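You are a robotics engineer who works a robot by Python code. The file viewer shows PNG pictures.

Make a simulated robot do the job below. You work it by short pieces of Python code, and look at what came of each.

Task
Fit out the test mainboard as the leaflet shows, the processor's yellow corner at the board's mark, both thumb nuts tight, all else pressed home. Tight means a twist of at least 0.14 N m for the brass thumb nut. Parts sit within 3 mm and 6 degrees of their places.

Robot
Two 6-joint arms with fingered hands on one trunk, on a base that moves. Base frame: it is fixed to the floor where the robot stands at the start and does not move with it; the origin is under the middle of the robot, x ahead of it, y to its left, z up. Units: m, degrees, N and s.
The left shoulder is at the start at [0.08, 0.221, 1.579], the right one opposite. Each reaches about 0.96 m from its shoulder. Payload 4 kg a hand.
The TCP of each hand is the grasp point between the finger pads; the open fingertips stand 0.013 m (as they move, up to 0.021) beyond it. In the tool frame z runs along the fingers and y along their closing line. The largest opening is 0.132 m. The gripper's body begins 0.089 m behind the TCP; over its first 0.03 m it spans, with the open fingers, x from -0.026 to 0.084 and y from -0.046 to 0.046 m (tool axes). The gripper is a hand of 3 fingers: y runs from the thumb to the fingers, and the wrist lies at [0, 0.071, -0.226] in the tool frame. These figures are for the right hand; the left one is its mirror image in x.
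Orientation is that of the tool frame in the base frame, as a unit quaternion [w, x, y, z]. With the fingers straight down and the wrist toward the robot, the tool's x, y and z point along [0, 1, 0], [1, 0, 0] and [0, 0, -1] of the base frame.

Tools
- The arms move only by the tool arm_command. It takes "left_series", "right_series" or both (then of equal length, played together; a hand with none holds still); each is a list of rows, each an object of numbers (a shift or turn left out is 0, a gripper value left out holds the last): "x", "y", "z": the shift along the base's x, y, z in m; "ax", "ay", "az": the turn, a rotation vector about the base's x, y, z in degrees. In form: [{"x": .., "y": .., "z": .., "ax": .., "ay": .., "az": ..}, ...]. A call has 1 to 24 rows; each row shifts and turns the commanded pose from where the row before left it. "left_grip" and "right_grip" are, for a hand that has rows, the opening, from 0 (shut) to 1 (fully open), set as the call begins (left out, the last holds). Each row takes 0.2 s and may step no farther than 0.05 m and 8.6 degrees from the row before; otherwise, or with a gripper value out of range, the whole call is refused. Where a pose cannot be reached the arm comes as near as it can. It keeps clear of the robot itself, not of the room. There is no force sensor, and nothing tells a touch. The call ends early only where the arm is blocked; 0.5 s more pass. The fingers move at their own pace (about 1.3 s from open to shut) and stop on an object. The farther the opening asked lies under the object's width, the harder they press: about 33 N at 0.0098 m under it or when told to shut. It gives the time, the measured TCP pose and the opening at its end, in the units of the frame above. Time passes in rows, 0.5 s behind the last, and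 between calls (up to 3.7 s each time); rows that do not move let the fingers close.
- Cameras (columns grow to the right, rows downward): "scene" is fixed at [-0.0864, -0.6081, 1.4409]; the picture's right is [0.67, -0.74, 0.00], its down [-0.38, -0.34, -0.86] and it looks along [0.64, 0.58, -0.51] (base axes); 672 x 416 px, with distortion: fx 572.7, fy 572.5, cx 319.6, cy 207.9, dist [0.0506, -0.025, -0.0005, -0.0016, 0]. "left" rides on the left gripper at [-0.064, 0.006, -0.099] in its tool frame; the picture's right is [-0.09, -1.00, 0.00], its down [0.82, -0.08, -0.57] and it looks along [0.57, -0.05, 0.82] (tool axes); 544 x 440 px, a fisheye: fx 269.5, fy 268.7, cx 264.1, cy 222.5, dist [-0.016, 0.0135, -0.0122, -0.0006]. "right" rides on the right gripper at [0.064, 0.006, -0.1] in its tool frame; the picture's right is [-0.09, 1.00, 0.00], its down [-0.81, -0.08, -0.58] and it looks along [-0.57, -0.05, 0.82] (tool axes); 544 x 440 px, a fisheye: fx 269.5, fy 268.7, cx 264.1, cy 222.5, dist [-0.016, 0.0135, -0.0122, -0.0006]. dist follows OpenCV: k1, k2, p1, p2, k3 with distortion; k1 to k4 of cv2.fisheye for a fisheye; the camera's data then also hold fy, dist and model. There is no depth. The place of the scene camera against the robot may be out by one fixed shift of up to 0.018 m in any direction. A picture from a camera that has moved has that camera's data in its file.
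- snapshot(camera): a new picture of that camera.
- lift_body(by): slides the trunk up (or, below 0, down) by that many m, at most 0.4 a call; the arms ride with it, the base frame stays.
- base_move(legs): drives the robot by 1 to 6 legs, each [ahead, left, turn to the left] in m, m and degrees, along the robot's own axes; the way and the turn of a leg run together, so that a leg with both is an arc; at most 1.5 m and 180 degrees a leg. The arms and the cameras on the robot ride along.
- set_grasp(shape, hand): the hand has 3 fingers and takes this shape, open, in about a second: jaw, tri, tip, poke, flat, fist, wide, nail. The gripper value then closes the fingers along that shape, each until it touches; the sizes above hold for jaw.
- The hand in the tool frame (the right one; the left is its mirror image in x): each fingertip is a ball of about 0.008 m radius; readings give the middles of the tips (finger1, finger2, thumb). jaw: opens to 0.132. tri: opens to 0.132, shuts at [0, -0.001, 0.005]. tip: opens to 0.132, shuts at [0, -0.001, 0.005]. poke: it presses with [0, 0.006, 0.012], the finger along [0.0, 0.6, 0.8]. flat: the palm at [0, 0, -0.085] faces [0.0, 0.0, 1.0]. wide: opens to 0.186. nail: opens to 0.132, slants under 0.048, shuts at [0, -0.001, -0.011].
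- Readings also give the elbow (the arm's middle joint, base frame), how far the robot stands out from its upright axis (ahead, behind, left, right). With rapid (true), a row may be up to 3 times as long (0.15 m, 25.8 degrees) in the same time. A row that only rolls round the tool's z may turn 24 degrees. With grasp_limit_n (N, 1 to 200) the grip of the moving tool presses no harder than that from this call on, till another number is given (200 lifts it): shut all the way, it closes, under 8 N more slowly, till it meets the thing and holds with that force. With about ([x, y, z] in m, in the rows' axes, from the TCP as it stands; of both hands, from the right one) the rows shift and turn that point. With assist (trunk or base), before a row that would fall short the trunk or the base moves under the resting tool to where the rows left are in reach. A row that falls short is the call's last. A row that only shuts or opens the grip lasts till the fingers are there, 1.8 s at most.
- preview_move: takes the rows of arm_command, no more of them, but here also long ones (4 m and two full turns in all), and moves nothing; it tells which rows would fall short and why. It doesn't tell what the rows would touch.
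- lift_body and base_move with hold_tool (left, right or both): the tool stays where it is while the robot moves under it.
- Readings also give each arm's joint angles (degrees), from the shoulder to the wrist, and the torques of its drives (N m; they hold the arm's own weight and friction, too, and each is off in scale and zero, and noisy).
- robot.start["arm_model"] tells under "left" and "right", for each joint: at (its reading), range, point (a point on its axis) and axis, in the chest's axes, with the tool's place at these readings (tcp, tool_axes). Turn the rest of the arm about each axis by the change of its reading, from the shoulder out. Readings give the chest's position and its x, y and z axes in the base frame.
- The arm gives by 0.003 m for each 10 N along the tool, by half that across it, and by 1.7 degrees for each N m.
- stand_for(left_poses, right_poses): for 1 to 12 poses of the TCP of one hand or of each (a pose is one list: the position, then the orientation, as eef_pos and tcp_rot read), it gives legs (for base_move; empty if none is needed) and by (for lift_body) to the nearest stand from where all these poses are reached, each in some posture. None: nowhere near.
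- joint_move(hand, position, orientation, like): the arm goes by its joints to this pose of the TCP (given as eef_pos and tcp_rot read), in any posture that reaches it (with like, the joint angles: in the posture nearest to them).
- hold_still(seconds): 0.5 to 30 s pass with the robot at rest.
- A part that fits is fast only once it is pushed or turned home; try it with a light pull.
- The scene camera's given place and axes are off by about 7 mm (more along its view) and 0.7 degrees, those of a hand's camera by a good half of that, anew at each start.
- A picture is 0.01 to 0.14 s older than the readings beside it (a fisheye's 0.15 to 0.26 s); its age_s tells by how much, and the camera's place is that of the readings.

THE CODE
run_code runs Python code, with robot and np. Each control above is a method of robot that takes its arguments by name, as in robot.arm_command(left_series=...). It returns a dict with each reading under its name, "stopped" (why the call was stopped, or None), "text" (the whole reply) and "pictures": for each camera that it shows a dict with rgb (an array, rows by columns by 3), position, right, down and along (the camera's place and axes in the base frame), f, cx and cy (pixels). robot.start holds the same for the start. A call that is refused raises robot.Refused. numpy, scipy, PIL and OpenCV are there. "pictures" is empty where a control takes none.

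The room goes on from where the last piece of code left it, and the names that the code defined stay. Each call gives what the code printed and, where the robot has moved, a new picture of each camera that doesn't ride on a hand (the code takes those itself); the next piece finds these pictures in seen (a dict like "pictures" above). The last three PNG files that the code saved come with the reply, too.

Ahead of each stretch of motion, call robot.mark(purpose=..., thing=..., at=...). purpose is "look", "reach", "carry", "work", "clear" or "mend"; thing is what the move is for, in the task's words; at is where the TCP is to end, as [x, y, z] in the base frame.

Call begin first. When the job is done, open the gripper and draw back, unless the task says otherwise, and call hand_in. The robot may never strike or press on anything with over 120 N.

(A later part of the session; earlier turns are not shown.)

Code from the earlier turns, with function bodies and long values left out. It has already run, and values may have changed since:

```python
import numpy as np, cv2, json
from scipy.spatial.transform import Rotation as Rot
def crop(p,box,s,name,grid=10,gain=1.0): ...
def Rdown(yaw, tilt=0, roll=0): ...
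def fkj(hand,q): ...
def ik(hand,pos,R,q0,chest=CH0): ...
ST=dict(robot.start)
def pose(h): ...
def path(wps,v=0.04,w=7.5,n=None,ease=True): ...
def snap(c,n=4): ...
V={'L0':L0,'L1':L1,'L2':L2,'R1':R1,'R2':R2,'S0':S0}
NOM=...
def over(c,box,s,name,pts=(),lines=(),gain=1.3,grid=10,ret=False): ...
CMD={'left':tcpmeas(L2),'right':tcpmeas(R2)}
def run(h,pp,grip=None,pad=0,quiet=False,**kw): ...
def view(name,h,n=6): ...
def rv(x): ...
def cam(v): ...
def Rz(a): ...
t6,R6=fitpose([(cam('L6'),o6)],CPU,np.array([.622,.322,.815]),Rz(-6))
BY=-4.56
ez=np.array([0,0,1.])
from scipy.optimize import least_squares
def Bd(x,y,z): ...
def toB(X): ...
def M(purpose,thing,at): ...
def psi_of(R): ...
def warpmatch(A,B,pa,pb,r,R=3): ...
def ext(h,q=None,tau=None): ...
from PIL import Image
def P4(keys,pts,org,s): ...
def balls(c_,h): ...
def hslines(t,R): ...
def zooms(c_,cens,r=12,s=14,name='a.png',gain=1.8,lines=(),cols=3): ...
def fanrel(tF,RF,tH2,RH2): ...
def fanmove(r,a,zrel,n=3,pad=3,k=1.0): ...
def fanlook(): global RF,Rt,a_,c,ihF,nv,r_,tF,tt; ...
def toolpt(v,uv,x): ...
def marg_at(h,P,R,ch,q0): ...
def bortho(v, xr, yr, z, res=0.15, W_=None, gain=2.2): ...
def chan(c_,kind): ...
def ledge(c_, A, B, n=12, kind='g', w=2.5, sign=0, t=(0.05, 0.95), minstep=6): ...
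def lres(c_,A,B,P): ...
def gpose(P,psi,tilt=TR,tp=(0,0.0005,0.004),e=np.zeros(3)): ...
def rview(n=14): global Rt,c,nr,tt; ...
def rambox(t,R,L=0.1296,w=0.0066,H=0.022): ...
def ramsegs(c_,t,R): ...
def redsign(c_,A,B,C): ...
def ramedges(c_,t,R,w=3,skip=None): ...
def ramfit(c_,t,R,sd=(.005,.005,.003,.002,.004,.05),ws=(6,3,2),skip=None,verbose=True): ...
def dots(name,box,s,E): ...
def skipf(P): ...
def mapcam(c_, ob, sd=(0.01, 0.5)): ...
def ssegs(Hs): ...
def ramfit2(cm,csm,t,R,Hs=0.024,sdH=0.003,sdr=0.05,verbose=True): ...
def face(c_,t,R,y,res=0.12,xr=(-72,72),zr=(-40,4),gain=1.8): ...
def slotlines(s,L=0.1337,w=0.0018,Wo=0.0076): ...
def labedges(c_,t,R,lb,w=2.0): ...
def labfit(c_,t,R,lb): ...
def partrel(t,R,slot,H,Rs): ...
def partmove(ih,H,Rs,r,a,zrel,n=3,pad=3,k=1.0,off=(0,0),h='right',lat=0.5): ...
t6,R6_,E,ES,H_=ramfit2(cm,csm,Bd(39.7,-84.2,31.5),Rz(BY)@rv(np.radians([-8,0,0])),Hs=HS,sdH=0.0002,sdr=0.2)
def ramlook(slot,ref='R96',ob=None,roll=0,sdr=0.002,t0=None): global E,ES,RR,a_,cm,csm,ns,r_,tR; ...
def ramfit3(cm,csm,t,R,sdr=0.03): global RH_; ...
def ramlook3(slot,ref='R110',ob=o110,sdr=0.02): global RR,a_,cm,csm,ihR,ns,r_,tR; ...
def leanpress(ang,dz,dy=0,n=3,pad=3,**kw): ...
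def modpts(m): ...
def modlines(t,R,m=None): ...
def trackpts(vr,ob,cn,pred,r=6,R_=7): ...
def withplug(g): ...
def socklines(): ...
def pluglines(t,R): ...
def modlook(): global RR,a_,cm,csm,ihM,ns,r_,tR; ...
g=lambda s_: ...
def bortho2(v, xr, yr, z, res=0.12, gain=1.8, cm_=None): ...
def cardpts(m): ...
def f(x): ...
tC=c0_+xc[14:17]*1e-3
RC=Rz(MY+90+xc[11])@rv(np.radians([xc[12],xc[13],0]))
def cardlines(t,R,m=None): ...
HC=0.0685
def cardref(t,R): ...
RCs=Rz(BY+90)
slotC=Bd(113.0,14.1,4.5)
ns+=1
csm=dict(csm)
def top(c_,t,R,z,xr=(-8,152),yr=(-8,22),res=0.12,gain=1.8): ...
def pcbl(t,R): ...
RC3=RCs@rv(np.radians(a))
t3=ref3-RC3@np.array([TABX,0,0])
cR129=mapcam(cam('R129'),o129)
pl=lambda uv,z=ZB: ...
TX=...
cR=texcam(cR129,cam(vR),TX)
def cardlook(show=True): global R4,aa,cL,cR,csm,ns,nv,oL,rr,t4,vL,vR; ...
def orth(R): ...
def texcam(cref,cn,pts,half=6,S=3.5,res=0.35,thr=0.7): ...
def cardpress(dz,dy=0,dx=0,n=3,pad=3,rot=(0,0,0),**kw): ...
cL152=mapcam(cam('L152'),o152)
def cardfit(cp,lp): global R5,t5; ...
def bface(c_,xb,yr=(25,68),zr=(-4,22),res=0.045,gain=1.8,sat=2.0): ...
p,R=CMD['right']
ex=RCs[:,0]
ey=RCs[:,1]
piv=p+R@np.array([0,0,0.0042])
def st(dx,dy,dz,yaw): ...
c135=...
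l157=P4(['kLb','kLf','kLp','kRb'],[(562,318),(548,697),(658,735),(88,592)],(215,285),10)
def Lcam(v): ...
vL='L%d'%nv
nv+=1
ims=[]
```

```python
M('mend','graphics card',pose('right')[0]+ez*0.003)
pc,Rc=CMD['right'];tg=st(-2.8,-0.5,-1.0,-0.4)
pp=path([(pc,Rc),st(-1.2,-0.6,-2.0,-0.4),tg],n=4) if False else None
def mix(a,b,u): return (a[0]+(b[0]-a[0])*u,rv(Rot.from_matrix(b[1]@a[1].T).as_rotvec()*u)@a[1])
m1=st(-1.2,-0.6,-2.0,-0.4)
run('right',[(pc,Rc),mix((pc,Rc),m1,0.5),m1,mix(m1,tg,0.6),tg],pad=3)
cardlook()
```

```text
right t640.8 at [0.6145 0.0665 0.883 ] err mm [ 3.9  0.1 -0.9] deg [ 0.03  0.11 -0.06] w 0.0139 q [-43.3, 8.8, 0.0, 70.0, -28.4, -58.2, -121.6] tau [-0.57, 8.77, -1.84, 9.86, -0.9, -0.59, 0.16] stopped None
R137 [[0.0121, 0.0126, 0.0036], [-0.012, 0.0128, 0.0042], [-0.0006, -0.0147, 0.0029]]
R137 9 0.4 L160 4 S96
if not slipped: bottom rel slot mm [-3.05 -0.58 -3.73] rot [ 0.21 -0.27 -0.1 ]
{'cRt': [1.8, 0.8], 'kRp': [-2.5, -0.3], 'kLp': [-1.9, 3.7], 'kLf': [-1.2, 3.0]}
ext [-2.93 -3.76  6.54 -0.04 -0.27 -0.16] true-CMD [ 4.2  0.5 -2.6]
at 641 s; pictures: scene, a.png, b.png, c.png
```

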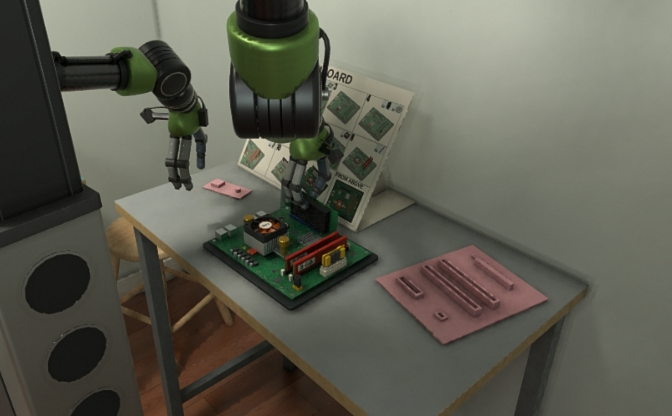

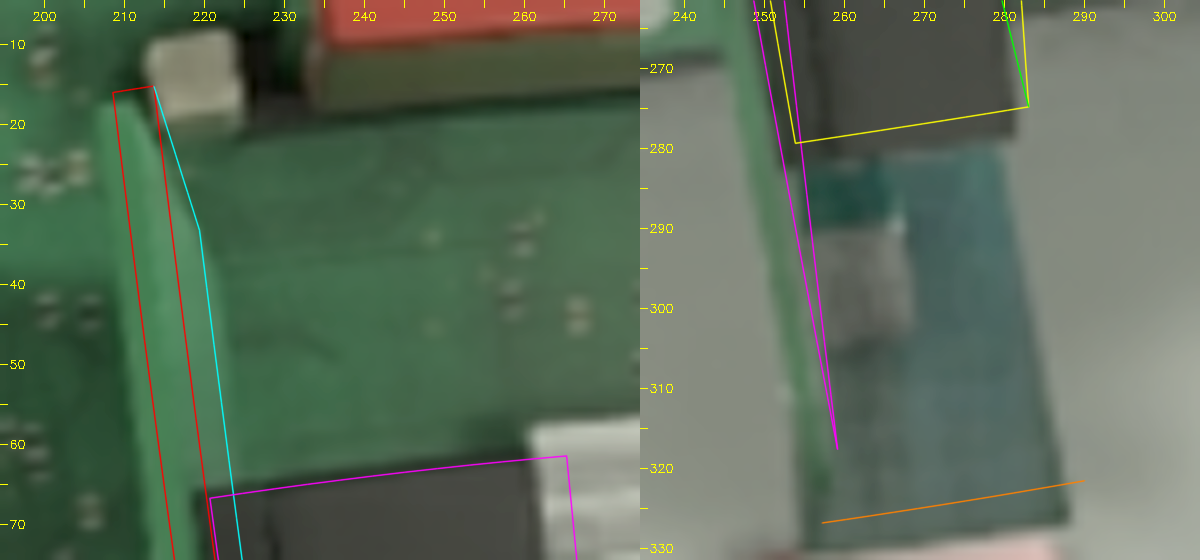

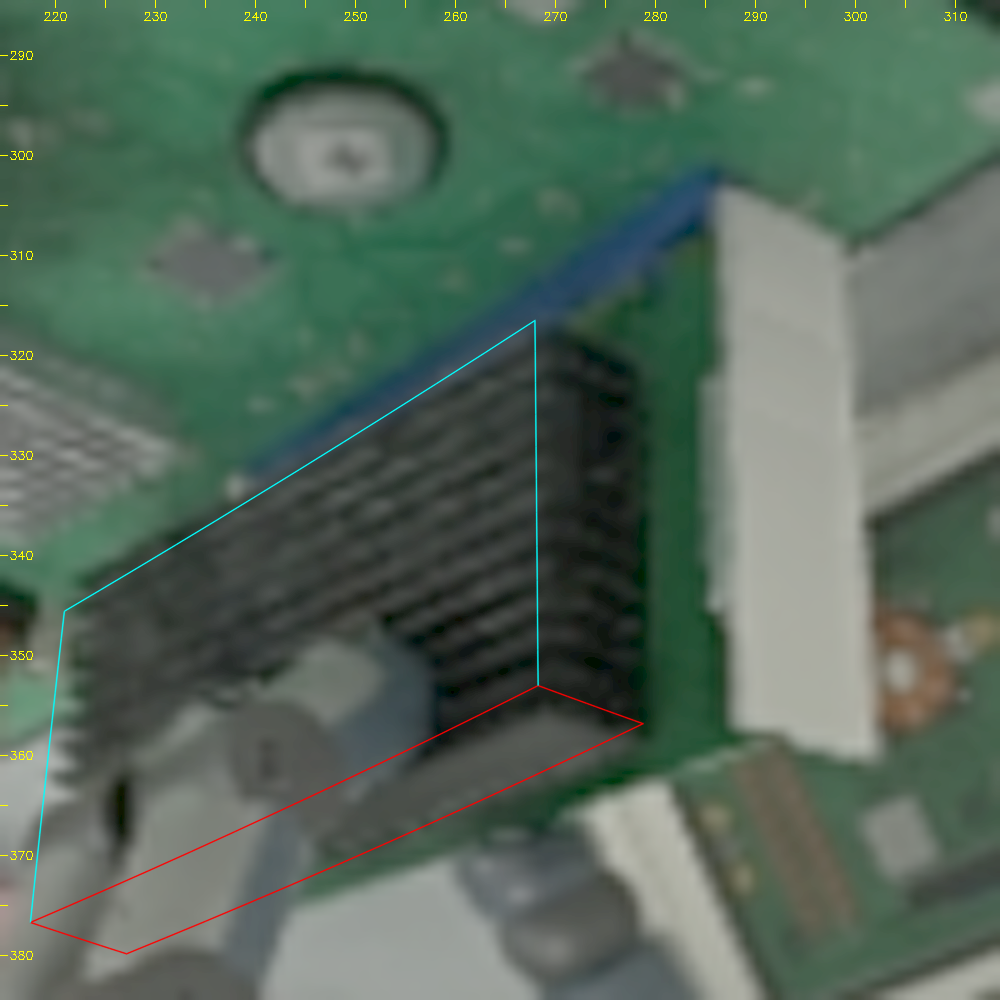

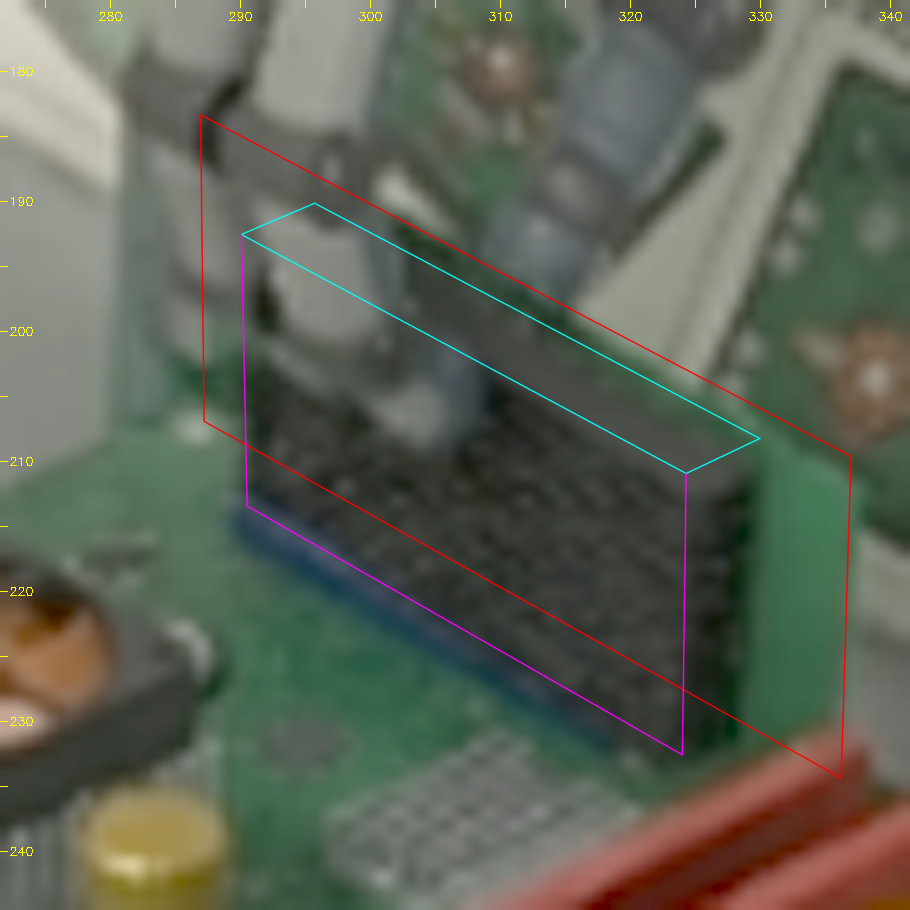

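```python
cR137=cR
cL,d=Lcam(vL);print(d)
c137={**P4(['kRp','kRf'],[(192,493),(540,455)],(195,5),8),**P4(['kLp','kLf','bB','bF'],[(163,168),(378,138),(165,556),(432,523)],(235,262),8)}
l160={k:v-d for k,v in P4(['kLb','kLf','kLp','kRb'],[(550,325),(533,712),(642,745),(80,583)],(215,285),10).items()}
cardfit(c137,l160)
view('L%d'%nv,'left',60);vL='L%d'%nv;nv+=1
ims=[]
for v in('L154','L156','L158','L159','L160',vL):
    c_,d=Lcam(v);print(v,d.round(2));ims.append(bface(c_,112.0,res=0.08))
Image.fromarray(np.vstack([np.hstack(ims[i:i+2]) for i in(0,2,4)])).save('a.png')
Image.fromarray(np.vstack([face(cam('R106'),tC,RC,0.8,res=0.14,xr=(-10,160),zr=(-85,10),gain=2.0)])).save('b.png')
```

```text
[-0.50134991  0.06853406]
t [ 0.6157 -0.0144  0.8848] ypr [85.28 -3.47  2.25] sd [0.17 0.12 0.59] [0.29 0.55 0.11] rms px 0.59
bottom rel slot mm [ 0.15  0.69 -3.29] rot [ 2.25 -3.48 -0.09]
44.5 [112.2 -28.2  -1.4]
118.5 [112.4  45.7   3.1]
129.3 [112.4  56.5   3.8]
L154 [0.12 0.03]
L156 [-0.08 -0.06]
L158 [ 0.34 -0.09]
L159 [ 1.24 -0.36]
L160 [-0.5   0.07]
L161 [-0.51  0.07]
at 641 s; pictures: a.png, b.png
```

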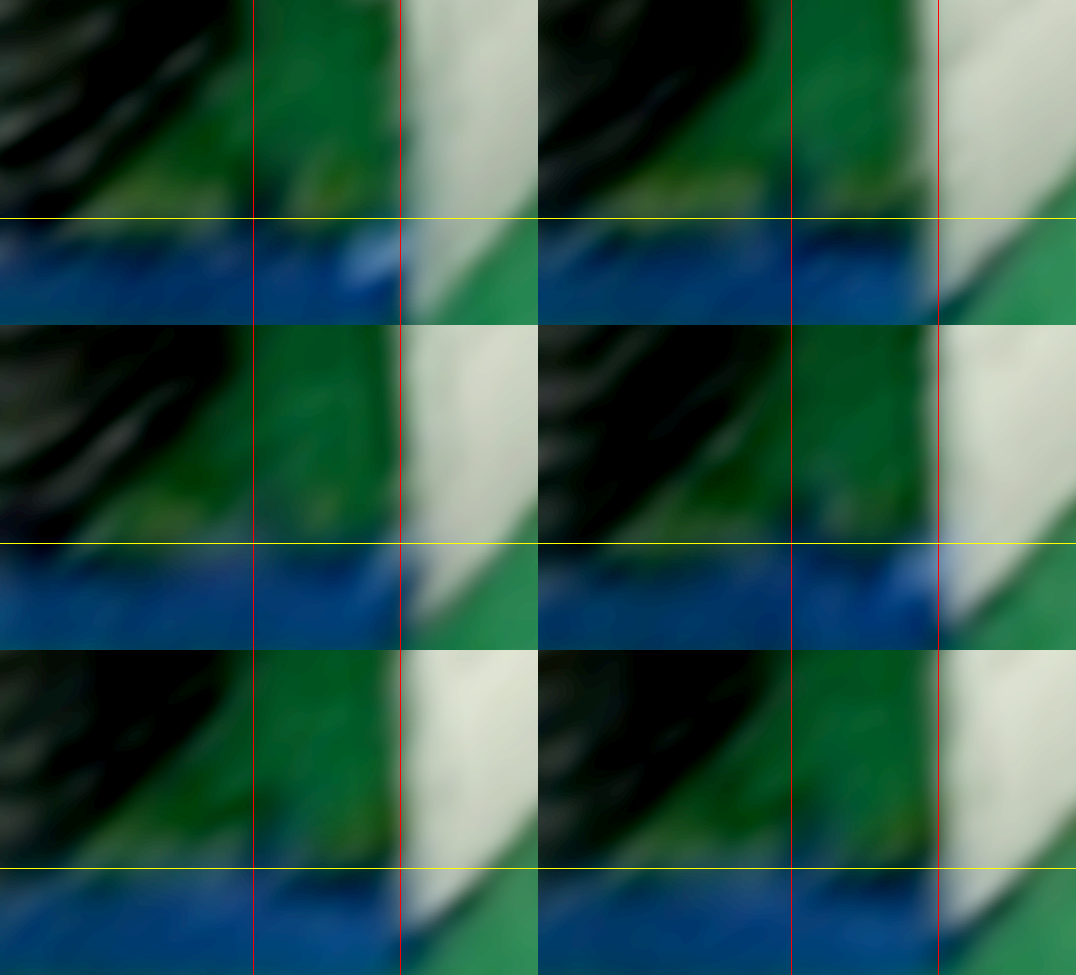

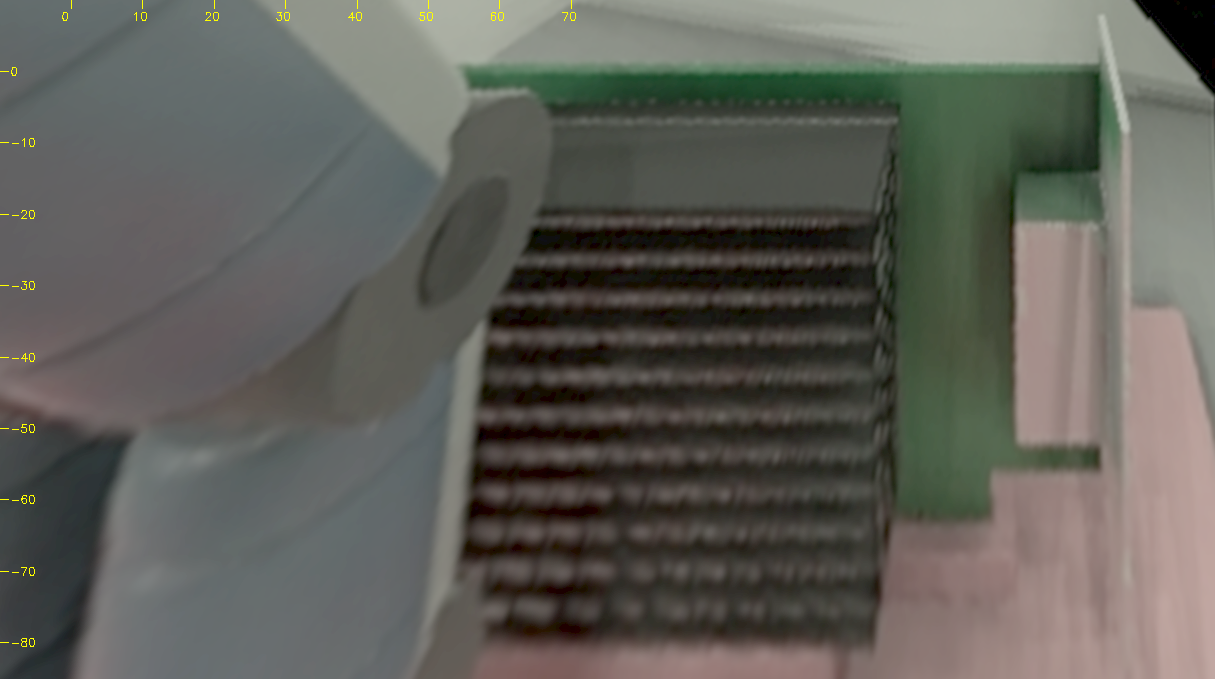

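```python
M('work','graphics card',pose('right')[0]-ez*0.003)
cardpress(-0.0052,dy=0.0003,dx=0.0003,rot=(0,2.0,0),n=4)
cardlook()
```

```text
right t642.3 at [0.6127 0.0677 0.8804] err mm [2.3 0.8 1.7] deg [ 0.31 -0.39  0.05] w 0.014 q [-44.2, 9.6, 0.0, 68.6, -30.0, -59.2, -120.7] tau [-0.92, 5.82, -2.63, 5.45, -0.02, -0.58, 0.2] stopped None
R138 [[0.0121, 0.0126, 0.0036], [-0.012, 0.0128, 0.0042], [-0.0006, -0.0147, 0.0029]]
R138 8 0.2 L162 3 S97
if not slipped: bottom rel slot mm [-4.42  0.2  -4.75] rot [-0.27  1.44 -0.09]
{'cRt': [0.5, 4.1], 'kRp': [-1.3, -0.8], 'kLp': [-1.9, 3.0], 'kLf': [-0.8, 4.6]}
ext [-1.66 -1.28 -5.56 -0.14  0.13 -0.06] true-CMD [3.3 0.5 1.7]
at 642 s; pictures: scene, a.png, b.png, c.png
```

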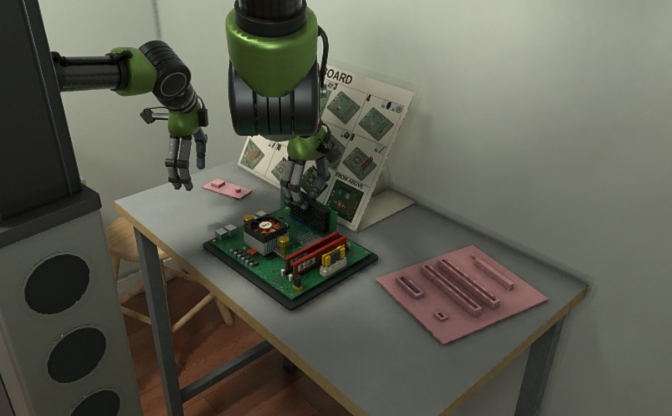

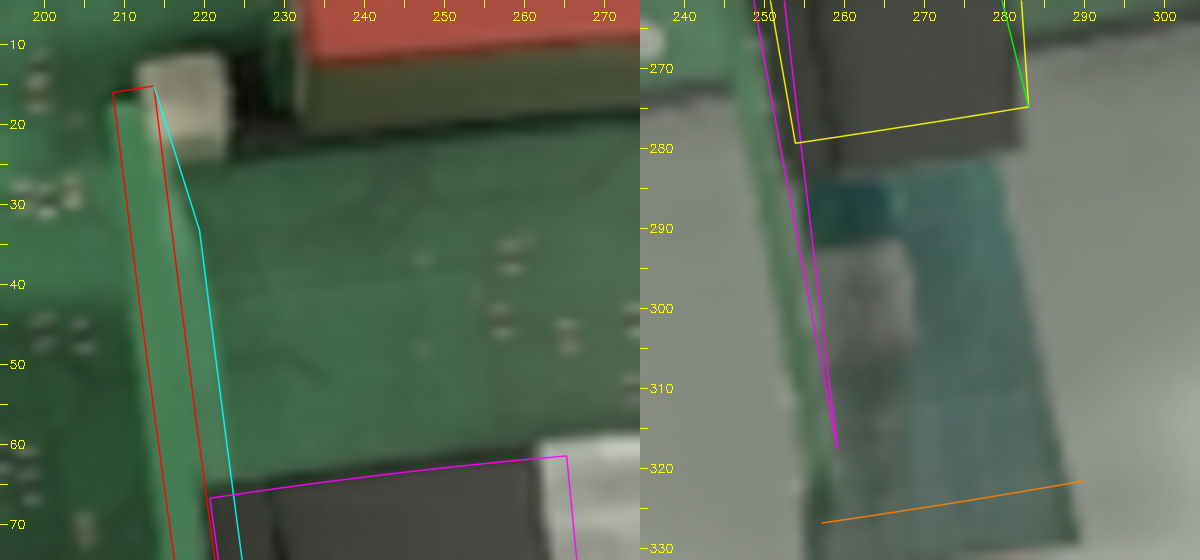

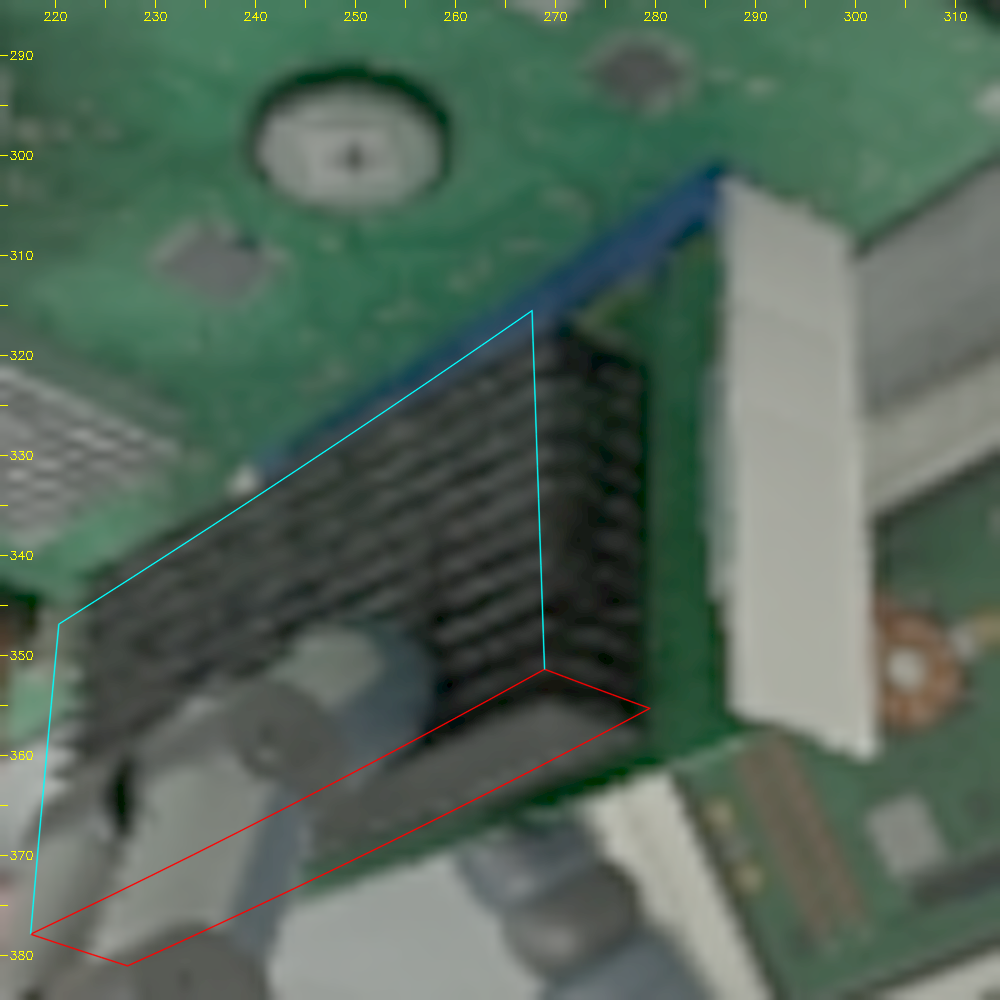

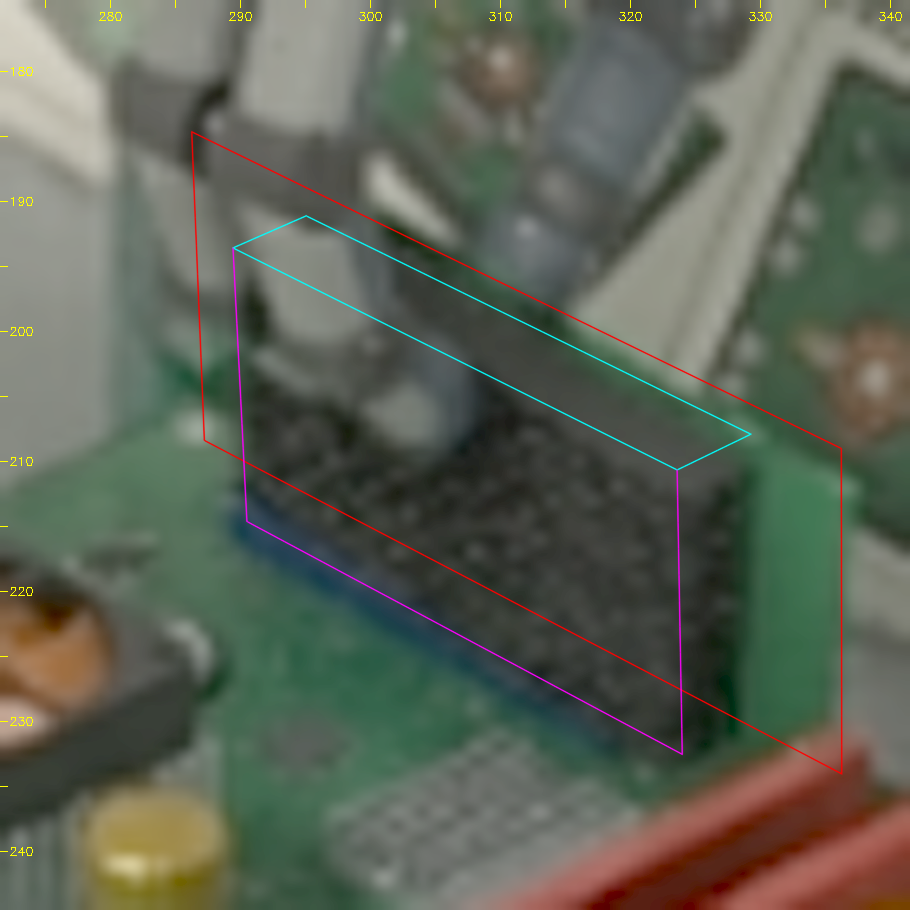

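```python
mm=lambda *a:np.array(a,float)*1e-3
ER=[('kf',mm(20,15.6,-4.4),mm(56,15.6,-4.4),8),('kf2',mm(102,15.6,-4.4),mm(115,15.6,-4.4),4),('kr',mm(18,2,-4.4),mm(18,11,-4.4),5),('kl',mm(117,6,-4.4),mm(117,15,-4.4),4),('kp',mm(22,1.0,0),mm(108,1.0,0),14),('pb',mm(102,-1.2,0),mm(142,-1.2,0),8),
    ('bt',mm(145.3,1,5.85),mm(145.3,16,5.85),5),('bf',mm(145.3,16.7,4),mm(145.3,16.7,-45),8)]
EL=[('kb',mm(22,15.8,-53),mm(100,15.8,-53),14),('bf',mm(145.3,16.7,0),mm(145.3,16.7,-12),4),('bf2',mm(145.3,16.7,-40),mm(145.3,16.7,-55),5),('bb',mm(145.3,15,-57),mm(145.3,5,-57),5),('pt',mm(80,-0.8,0),mm(135,-0.8,0),10),('bk',mm(145.3,-1.8,-12),mm(145.3,-1.8,-52),8),('kl',mm(117,0.8,-8),mm(117,0.8,-50),8)]
def edges(c_,E,t,R,w=2.5): return [ledge(c_,t+R@A,t+R@B,n=n,w=w,minstep=3) for _,A,B,n in E]
eR=edges(cR129,ER,t3,RC3);eL=edges(cL152,EL,t3,RC3)
for c_,E,e in((cR129,ER,eR),(cL152,EL,eL)):
    for (k,A,B,n),P in zip(E,e): print(k,lres(c_,t3+RC3@A,t3+RC3@B,P).round(1))
def showe(c_,E,e,t,R,box,s,name):
    im=over(c_,box,s,name,gain=1.6,lines=[[t+R@A,t+R@B] for _,A,B,n in E])
    for P in e:
        for q in P: cv2.circle(im,tuple(int(a) for a in((q-box[:2]+.5)*s-.5).round()),2,(255,255,255),-1)
    Image.fromarray(im).save(name)
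showe(cR129,ER,eR,t3,RC3,(190,10,320,335),3,'a.png');showe(cL152,EL,eL,t3,RC3,(212,300,315,395),9,'b.png')
```

```text
kf [-0.9 -0.9 -0.8 -1.1 -0.9 -0.9 -1.1 -1.2]
kf2 [-0.6 -0.4 -0.9 -0.6]
kr [-0.6 -0.8 -0.8 -0.9  1.2]
kl [-0.3  0.3  0.2  0.9]
kp [ 0.3  0.2 -0.1  0.2  0.2  0.1 -0.   0.6  0.1 -0.1 -0.3 -0.3 -0.1 -0. ]
pb [-1.2 -1.  -0.7 -0.5 -0.9 -0.7  0.5  0.7]
bt [-0.4 -0.2  0.2  0.3  0.1]
bf [ 0.1  0.1  0.3 -0.   0.2  0.3]
kb [-0.7 -0.7 -0.7 -0.6 -0.4 -0.3 -0.7 -1.3 -0.7 -0.3 -0.6 -0.5 -0.2 -0.1]
bf [-0.3 -0.3 -0.1  0.1]
bf2 [-0.2 -0.3 -0.5 -0.4 -0.2]
bb [-1.3 -1.4 -1.3 -1.2 -1.3]
pt [-1.2 -1.4 -1.5 -1.2 -0.3 -0.7 -0.6 -1.  -1.2 -2.1]
bk [0.6 0.8 0.6 0.9 0.7 1.1 0.6 0.9]
kl [-0.2 -0.1  0.2 -0.2 -0.4 -0.2 -0.   0. ]
at 642 s; pictures: a.png, b.png
```

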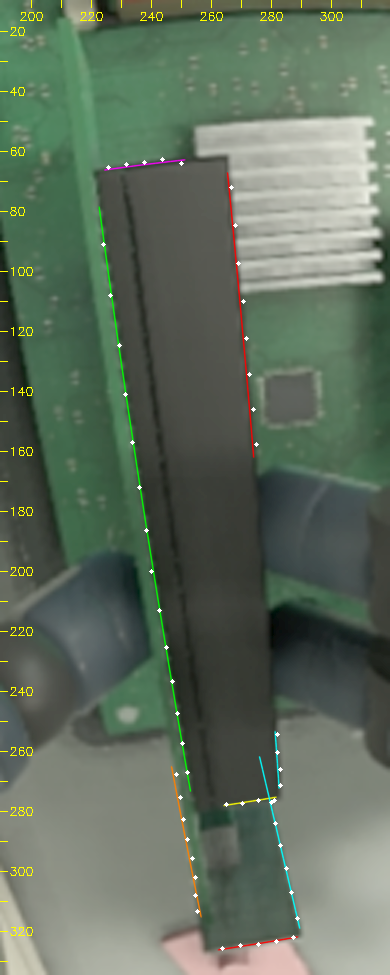

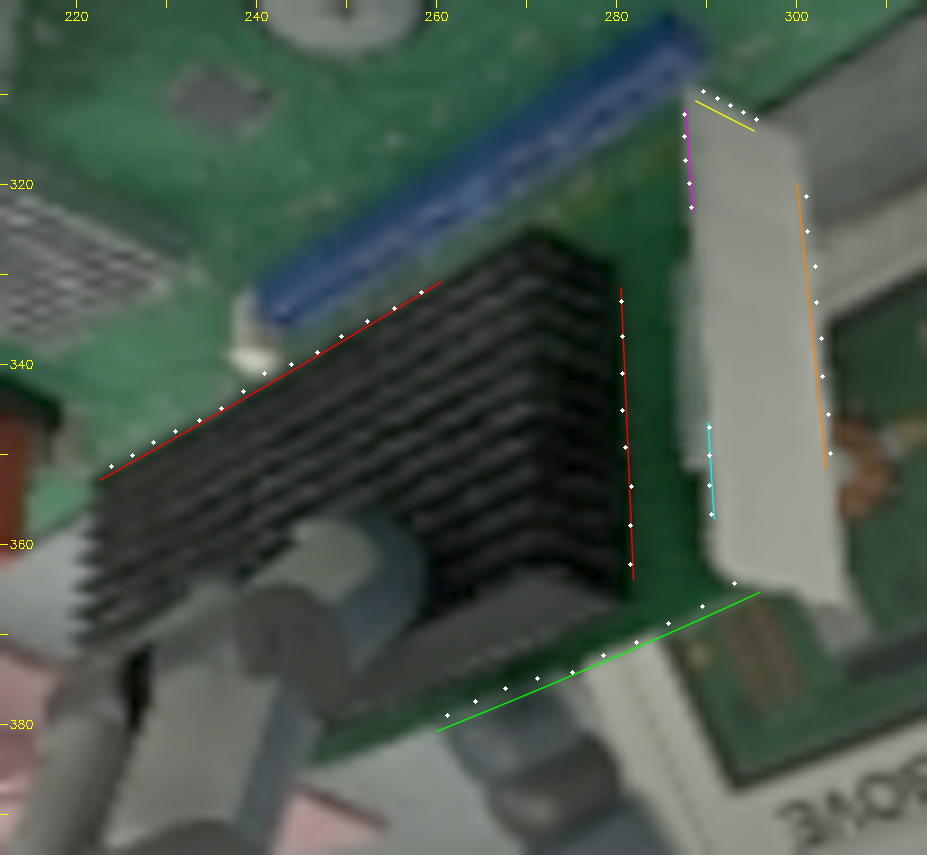

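```python
BR=[np.median(lres(cR129,t3+RC3@A,t3+RC3@B,P)) for (k,A,B,n),P in zip(ER,eR)];BL=[np.median(lres(cL152,t3+RC3@A,t3+RC3@B,P)) for (k,A,B,n),P in zip(EL,eL)]
def edgefit(cr,cl,t,R,name=''):
    for w in(4,2.5,1.8,1.5):
        e1=edges(cr,ER,t,R,w);e2=edges(cl,EL,t,R,w);piv=t+R@mm(87,0,-30)
        def f(x):
            Q=rv(x[3:]);R_=Q@R;t_=piv+x[:3]+Q@(t-piv);r=[]
            for c_,E,e,B_ in((cr,ER,e1,BR),(cl,EL,e2,BL)):
                for (k,A,B,n),P,b in zip(E,e,B_):
                    if len(P): r.append((lres(c_,t_+R_@A,t_+R_@B,P)-b)/0.25)
            return np.concatenate(r)
        s=least_squares(f,np.zeros(6),x_scale=1e-3,loss='cauchy');Q=rv(s.x[3:]);t=piv+s.x[:3]+Q@(t-piv);R=Q@R
    a=np.degrees(Rot.from_matrix(RCs.T@R).as_rotvec())
    print(name,'rot',a.round(2),'R/key/L',[toB(t+R@mm(x,0,-68.5))[0].round(1).tolist() for x in(44.5,118.2,129.5)],'n',len(s.fun),'med',np.median(abs(s.fun)).round(2));return t,R
def posefrom(r,a): R_=RCs@rv(np.radians(a));ref=slotC+RCs@(np.array(r)*1e-3)+R_@ez*HC;return ref-R_@mm(87,0,0),R_
HIST={}
for vr,vl,r,a in[('R129','L152',(1.25,.5,10.9),(-.25,0,-.33)),('R130','L153',(-.9,-1,1.3),(-.2,0,-.4)),('R132','L154',(.8,.7,-1.3),(.1,-.4,.3)),('R133','L155',(3.4,.5,-3.6),(0,-3.9,0)),('R134','L156',(0,.8,-1.2),(0,-1.6,.4)),('R135','L158',(.4,.4,-2.6),(.5,-2.3,0)),('R136','L159',(.4,.4,-3.5),(0,-3.6,0)),('R137','L161',(.15,.4,-3.3),(1.5,-3.5,0)),('R138','L162',(.15,.4,-3.3),(.6,-3.5,0))]:
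    cr=texcam(cR129,cam(vr),TX,S=6);cl=Lcam(vl)[0];HIST[vr]=(cr,cl)+edgefit(cr,cl,*posefrom(r,a),vr)
```

```text
R129 rot [-0.26 -0.06 -0.32] R/key/L [[112.3, -27.2, 15.4], [112.7, 46.5, 15.5], [112.8, 57.8, 15.5]] n 106 med 0.47
R130 rot [-0.19 -0.44 -0.49] R/key/L [[113.8, -28.9, 5.7], [114.4, 44.8, 6.2], [114.5, 56.1, 6.3]] n 108 med 0.63
R132 rot [ 0.33 -0.49  0.05] R/key/L [[112.4, -27.4, 3.1], [112.3, 46.3, 3.7], [112.3, 57.6, 3.8]] n 106 med 0.66
R133 rot [-0.48 -3.93 -0.27] R/key/L [[113.2, -24.7, -1.4], [113.5, 48.9, 3.6], [113.5, 60.1, 4.4]] n 105 med 0.67
R134 rot [-0.3  -1.95  0.36] R/key/L [[113.1, -27.6, 2.0], [112.6, 46.0, 4.5], [112.5, 57.3, 4.8]] n 107 med 0.71
R135 rot [-0.09 -2.38 -0.3 ] R/key/L [[113.5, -27.7, 0.5], [113.9, 46.0, 3.6], [113.9, 57.3, 4.0]] n 102 med 0.66
R136 rot [-0.2  -3.7  -0.31] R/key/L [[113.5, -27.7, -1.9], [113.9, 45.9, 2.9], [114.0, 57.2, 3.6]] n 101 med 0.64
R137 rot [ 1.24 -3.95 -0.18] R/key/L [[113.4, -27.5, -1.7], [113.7, 46.0, 3.4], [113.8, 57.3, 4.1]] n 105 med 0.65
R138 rot [-0.07 -3.67 -0.31] R/key/L [[113.3, -27.5, -1.7], [113.7, 46.0, 3.0], [113.8, 57.3, 3.7]] n 103 med 0.58
at 642 s; pictures: none, as the robot has not moved
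```

```python
def cardlook2(show=True):
    global vR,vL,cR,cL,ns,nv,csm,t6,R6
    vR=rview(20);vL='L%d'%nv;nv+=1;view(vL,'left',24)
    s='S%d'%ns;ns+=1;V[s]=snap('scene',24);csm=dict(csm);csm['rgb']=V[s]['rgb']
    cR=texcam(cR129,cam(vR),TX,S=6);cL=Lcam(vL)[0];best=None
    for pit,dz in((-3.6,-3.4),(-1.8,-4.8),(0,-6.2)):
        t_,R_=edgefit(cR,cL,*posefrom((0.6,-0.5,dz),(0,pit,-0.3)),vR)
        sc=sum(np.sum(np.abs(lres(c_,t_+R_@A,t_+R_@B,P)-b)<0.35) for c_,E,B_ in((cR,ER,BR),(cL,EL,BL)) for (k,A,B,n),P,b in zip(E,edges(c_,E,t_,R_,1.5),B_))
        if best is None or sc>best[0]: best=(sc,t_,R_)
    sc,t6,R6=best;HIST[vR]=(cR,cL,t6,R6);tm,Rm=cR['tcp']
    print('best',sc,np.degrees(Rot.from_matrix(RCs.T@R6).as_rotvec()).round(2),'pinch in card',(R6.T@(tm+Rm@[0,0,.004]-t6)*1e3).round(1),'ext',ext('right')[0],'true-CMD',((tm-CMD['right'][0])*1e3).round(1),vL,s)
    if show:
        over(cR,(180,0,400,340),3,'a.png',gain=1.5,lines=cardlines(t6,R6))
        over(cL,(215,285,315,385),10,'b.png',gain=2.0,grid=5,lines=cardlines(t6,R6)[1:2])
        over(csm,(272,175,342,245),13,'c.png',gain=1.9,grid=5,lines=cardlines(t6,R6)[:3])
M('work','graphics card',pose('right')[0]-ez*0.003)
cardpress(-0.0068,dy=-0.0005,dx=0.004,rot=(0,0.8,0),n=4)
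cardlook2()
```

```text
right t643.8 at [0.6148 0.0676 0.8777] err mm [ 3.6 -3.3  5.8] deg [ 0.15 -0.08  0.02] w 0.016 q [-44.4, 11.0, 0.0, 66.4, -30.5, -59.5, -120.5] tau [-2.99, 7.34, -2.98, 3.07, 1.82, 2.48, 1.19] stopped None
R139 [[0.0115, 0.0147, 0.0052], [-0.0119, 0.0148, 0.0034], [0.0, -0.0115, 0.002]]
R139 rot [-0.71 -3.3  -0.24] R/key/L [[113.1, -28.0, -1.5], [113.3, 45.6, 2.7], [113.4, 56.8, 3.4]] n 103 med 0.66
R139 rot [-0.71 -3.3  -0.24] R/key/L [[113.1, -28.0, -1.5], [113.3, 45.6, 2.7], [113.4, 56.8, 3.4]] n 103 med 0.66
R139 rot [-0.71 -3.3  -0.24] R/key/L [[113.1, -28.0, -1.5], [113.3, 45.6, 2.7], [113.4, 56.8, 3.4]] n 103 med 0.66
best 81 [-0.71 -3.3  -0.24] pinch in card [ 80.5   6.1 -14.8] ext [  6.08  11.23 -25.31  -0.03   0.5    0.24] true-CMD [ 3.2 -3.1  6.6] L163 S98
at 644 s; pictures: scene, a.png, b.png, c.png
```

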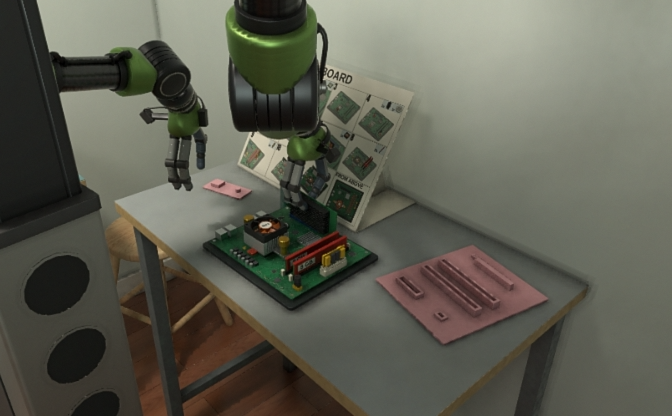

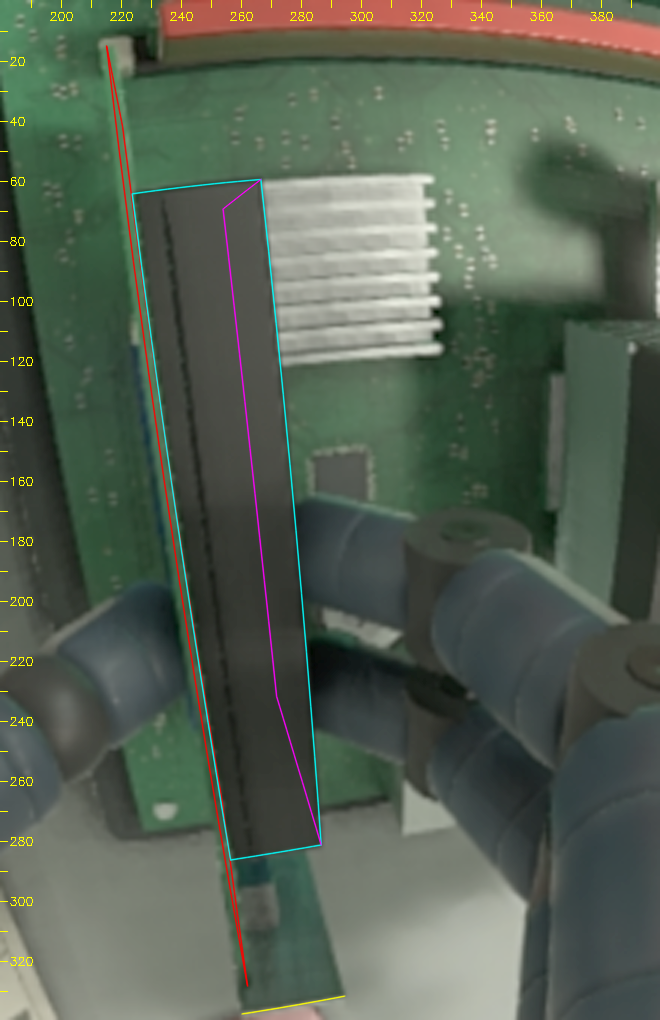

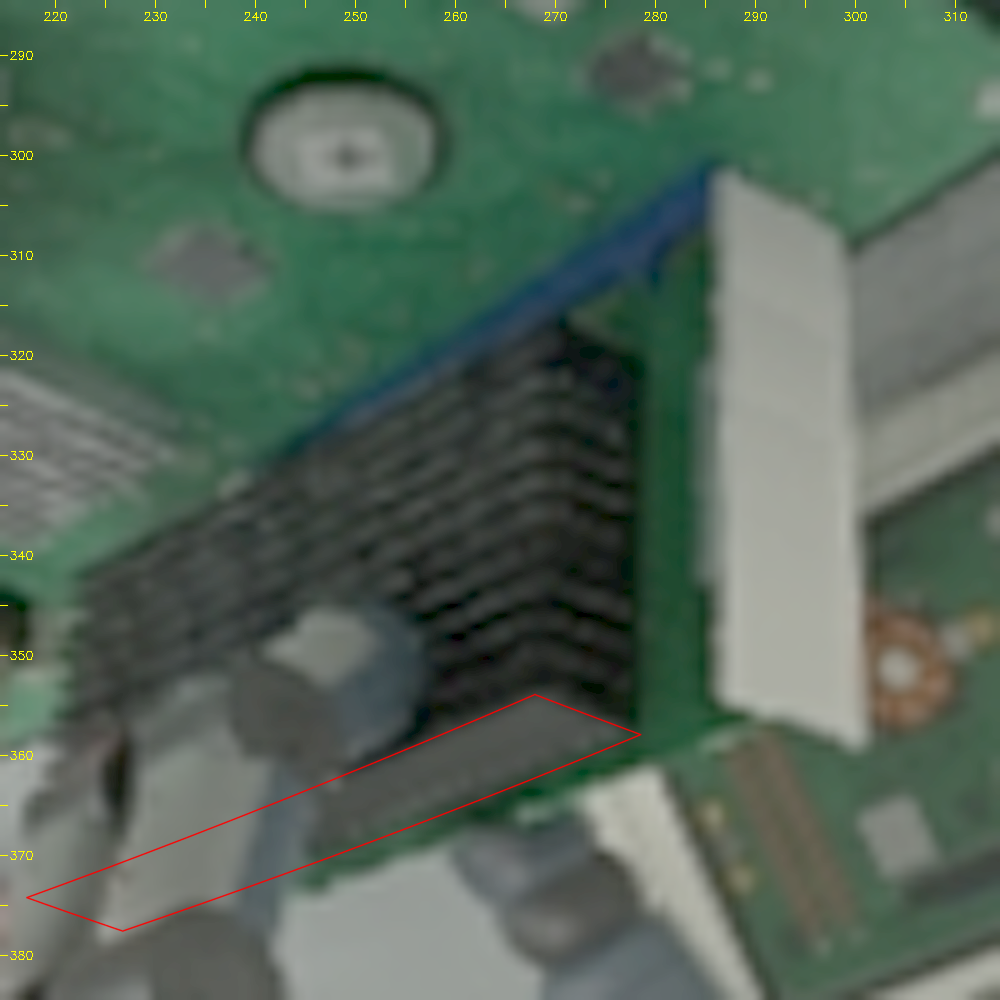

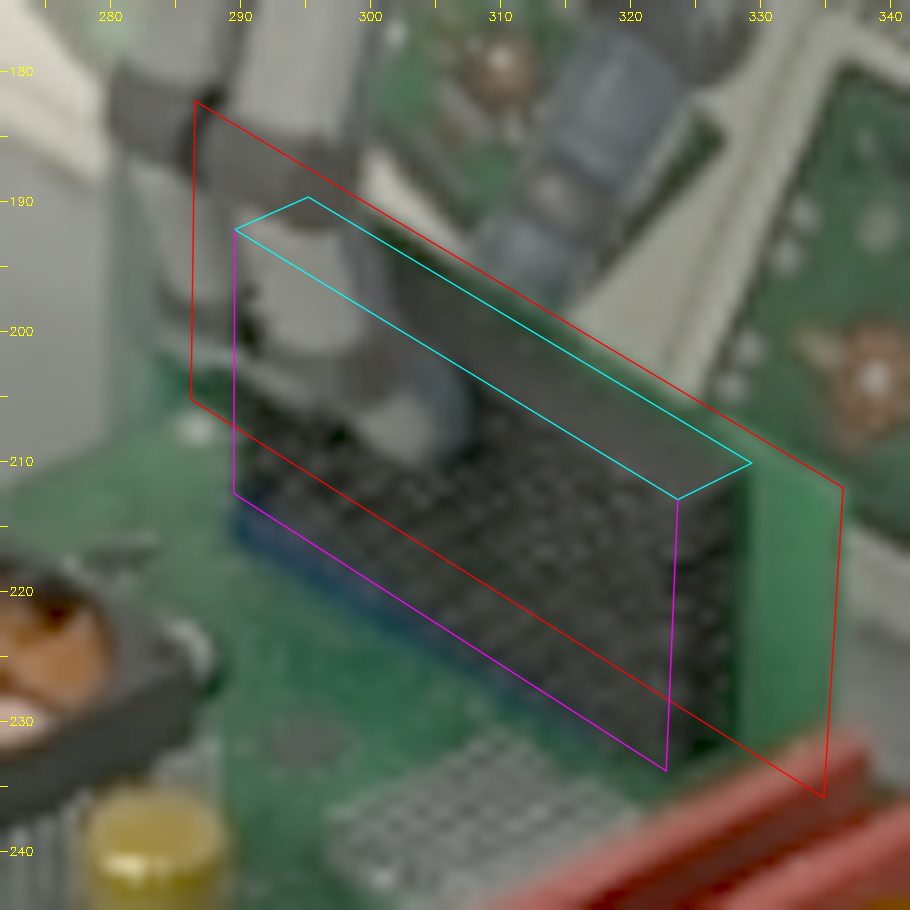

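```python
print(CMD['left'][0],psi_of(CMD['left'][1]),ST['left_joint angles'],ST['left_elbow'] if 'left_elbow' in ST else [k for k in ST if 'elbow' in k],ST.get('right_elbow'))
print(toB(cL152['position']),toB(pose('left')[0]),toB(pose('right')[0]))
crop(cam(vL),(0,0,544,440),2,'a.png',grid=20,gain=1.4)
```

```text
[0.4885 0.2602 0.925 ] -150.0 [0.0, -31.6, 0.0, 111.7, -26.4, -47.8, -137.4] [0.0989, 0.2203, 1.2424] [0.3403, -0.1428, 1.2214]
[[-73.  234.  199.4]] [[-34.6 183.1 101.3]] [[107.3   5.   57.2]]
at 644 s; pictures: a.png
```

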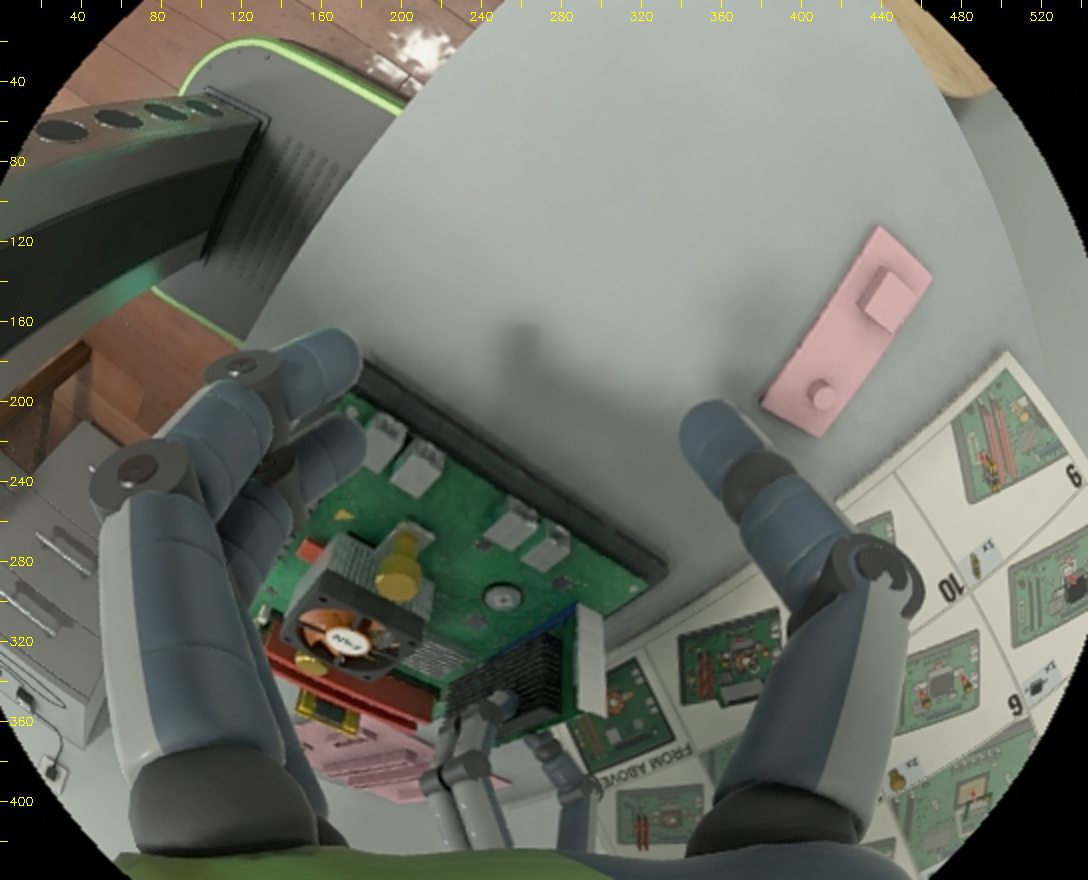

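```python
ch=np.array(ST['chest position'])
def spheres(h,p,R,w,q=None):
    sx=1 if h=='right' else -1
    L=[((x,w/2+0.008,0.005),0.009) for x in(.012,-.012)]+[((x,w/2+0.026,-0.025),0.013) for x in(.012,-.012)]+[((x,max(0.045,w/2+0.026),-0.06),0.015) for x in(.012,-.012)]
    L+=[((0,-w/2-0.008,0.005),0.009),((0,-w/2-0.026,-0.025),0.013),((0,-max(0.045,w/2+0.026),-0.06),0.015),((0,0,-0.12),0.05),((sx*0.066,0.006,-0.112),0.026),((0,0.025,-0.165),0.058),((0,0.071,-0.226),0.068)]
    C=np.array([p+R@np.array(a) for a,_ in L]);r=np.array([b for _,b in L])
    if q is not None:
        pos,Rt_,J,pts=fkj(h,q);el=pts[2]+ch;wr=C[-1]
        C=np.r_[C,[wr+(el-wr)*u for u in(0.2,0.4,0.6,0.8)]];r=np.r_[r,[0.066]*4]
    return C,r
print(fkj('right',np.array(ST['right_joint angles']))[3]+ch,ST['right_elbow'])
SR=spheres('right',*pose('right'),0.016,np.array(ST['right_joint angles']))
BOX=[((-28,28),(-28,28),52),((-14,14),(30,62),48),((93,117),(-78,75),80),((25,75),(62,100),16),((-60,-5),(62,100),16),((-75,145),(-160,108),0),((-300,400),(-300,500),-12)]
def clear(C,r):
    d=(np.linalg.norm(C[:,None]-SR[0][None],axis=2)-r[:,None]-SR[1][None]).min()*1e3
    B=toB(C);e=1e9
    for (x0,x1),(y0,y1),zt in BOX:
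        v=np.c_[np.maximum(0,np.maximum(x0-B[:,0],B[:,0]-x1)),np.maximum(0,np.maximum(y0-B[:,1],B[:,1]-y1)),np.maximum(0,B[:,2]-zt)];e=min(e,(np.linalg.norm(v,axis=1)-r*1e3).min())
    lf=((0.675+0.3*(C[:,2]-0.81)-C[:,0]-r).min())*1e3
    return d,e,lf
NT=Bd(112.2,47,7);q0=np.array(ST['left_joint angles']);p0,R0=CMD['left'];rng=np.random.default_rng(0)
def score(x,full=False):
    p=Bd(*x[:3]);R=Rdown(*x[3:]);cp=p+R@NOM['left'][0];d=NT-cp;D=np.linalg.norm(d);dc=(R@NOM['left'][1]).T@d/D
    u=264+269*np.arccos(dc[2])*dc[0]/np.hypot(dc[0],dc[1]);v=222+269*np.arccos(dc[2])*dc[1]/np.hypot(dc[0],dc[1])
    db=Rz(BY).T@(-d)/D;az=np.degrees(np.arctan2(db[1],-db[0]));el=np.degrees(np.arcsin(db[2]))
    q,m=ik('left',p,R,q0,ch);cl=clear(*spheres('left',p,R,0.073,q));res=D/0.269/np.sqrt(1-db[1]**2)
    pen=sum(max(0,a-b)*0.05 for a,b in zip((22,14,14),cl))+max(0,4-m)*0.1+max(0,abs(u-264)-45)*0.01+max(0,v-385)*0.01+max(0,8-az)*0.03+max(0,az-38)*0.03+max(0,el-52)*0.03
    tr=np.linalg.norm(p-p0)*0.5+Rot.from_matrix(R@R0.T).magnitude()*0.06
    if full: print('res %.2f az %.0f el %.0f uv %.0f %.0f'%(res,az,el,u,v),'clear',np.round(cl),'margin',m,q.round(),'pen %.2f'%pen)
    return res+pen+tr
from scipy.optimize import minimize
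for x0 in[(50,110,40,-140,0,0),(50,100,30,-115,-25,0),(60,100,30,-150,-10,15)]:
    s=minimize(score,x0,method='Nelder-Mead',options=dict(maxfev=700,initial_simplex=np.vstack([x0,np.array(x0)+np.eye(6)*12])));print(s.x.round(),s.fun.round(3));score(s.x,True)
```

```text
[[ 0.2558     -0.2212      1.6875    ]
 [ 0.25614752 -0.2213457   1.5839002 ]
 [ 0.33516654 -0.14551628  1.22320685]
 [ 0.40567863 -0.07661292  1.1624682 ]
 [ 0.56804911  0.08214389  1.11225675]
 [ 0.60632029  0.07655823  1.05388367]] [0.3403, -0.1428, 1.2214]
[  65.   94.   90. -156.  -36.   10.] 1.011
res 0.90 az 34 el 43 uv 220 201 clear [22. 14. 87.] margin 40.258328322642356 [-37. -26.   0.  91. -92. -51. -62.] pen 0.00
[  59.  106.   31. -135.  -27.   10.] 2.03
res 0.78 az 28 el 31 uv 227 274 clear [22. -9. 78.] margin 48.34826673657926 [-38. -16.   0.  79. -76. -67. -59.] pen 1.15
[  50.  139.   71. -159.  -38.  -19.] 0.997
res 0.90 az 31 el 42 uv 219 323 clear [23. 14. 94.] margin 39.95740878196287 [-43. -16.   0.  78. -86. -75. -79.] pen 0.00
at 644 s; pictures: none, as the robot has not moved
```

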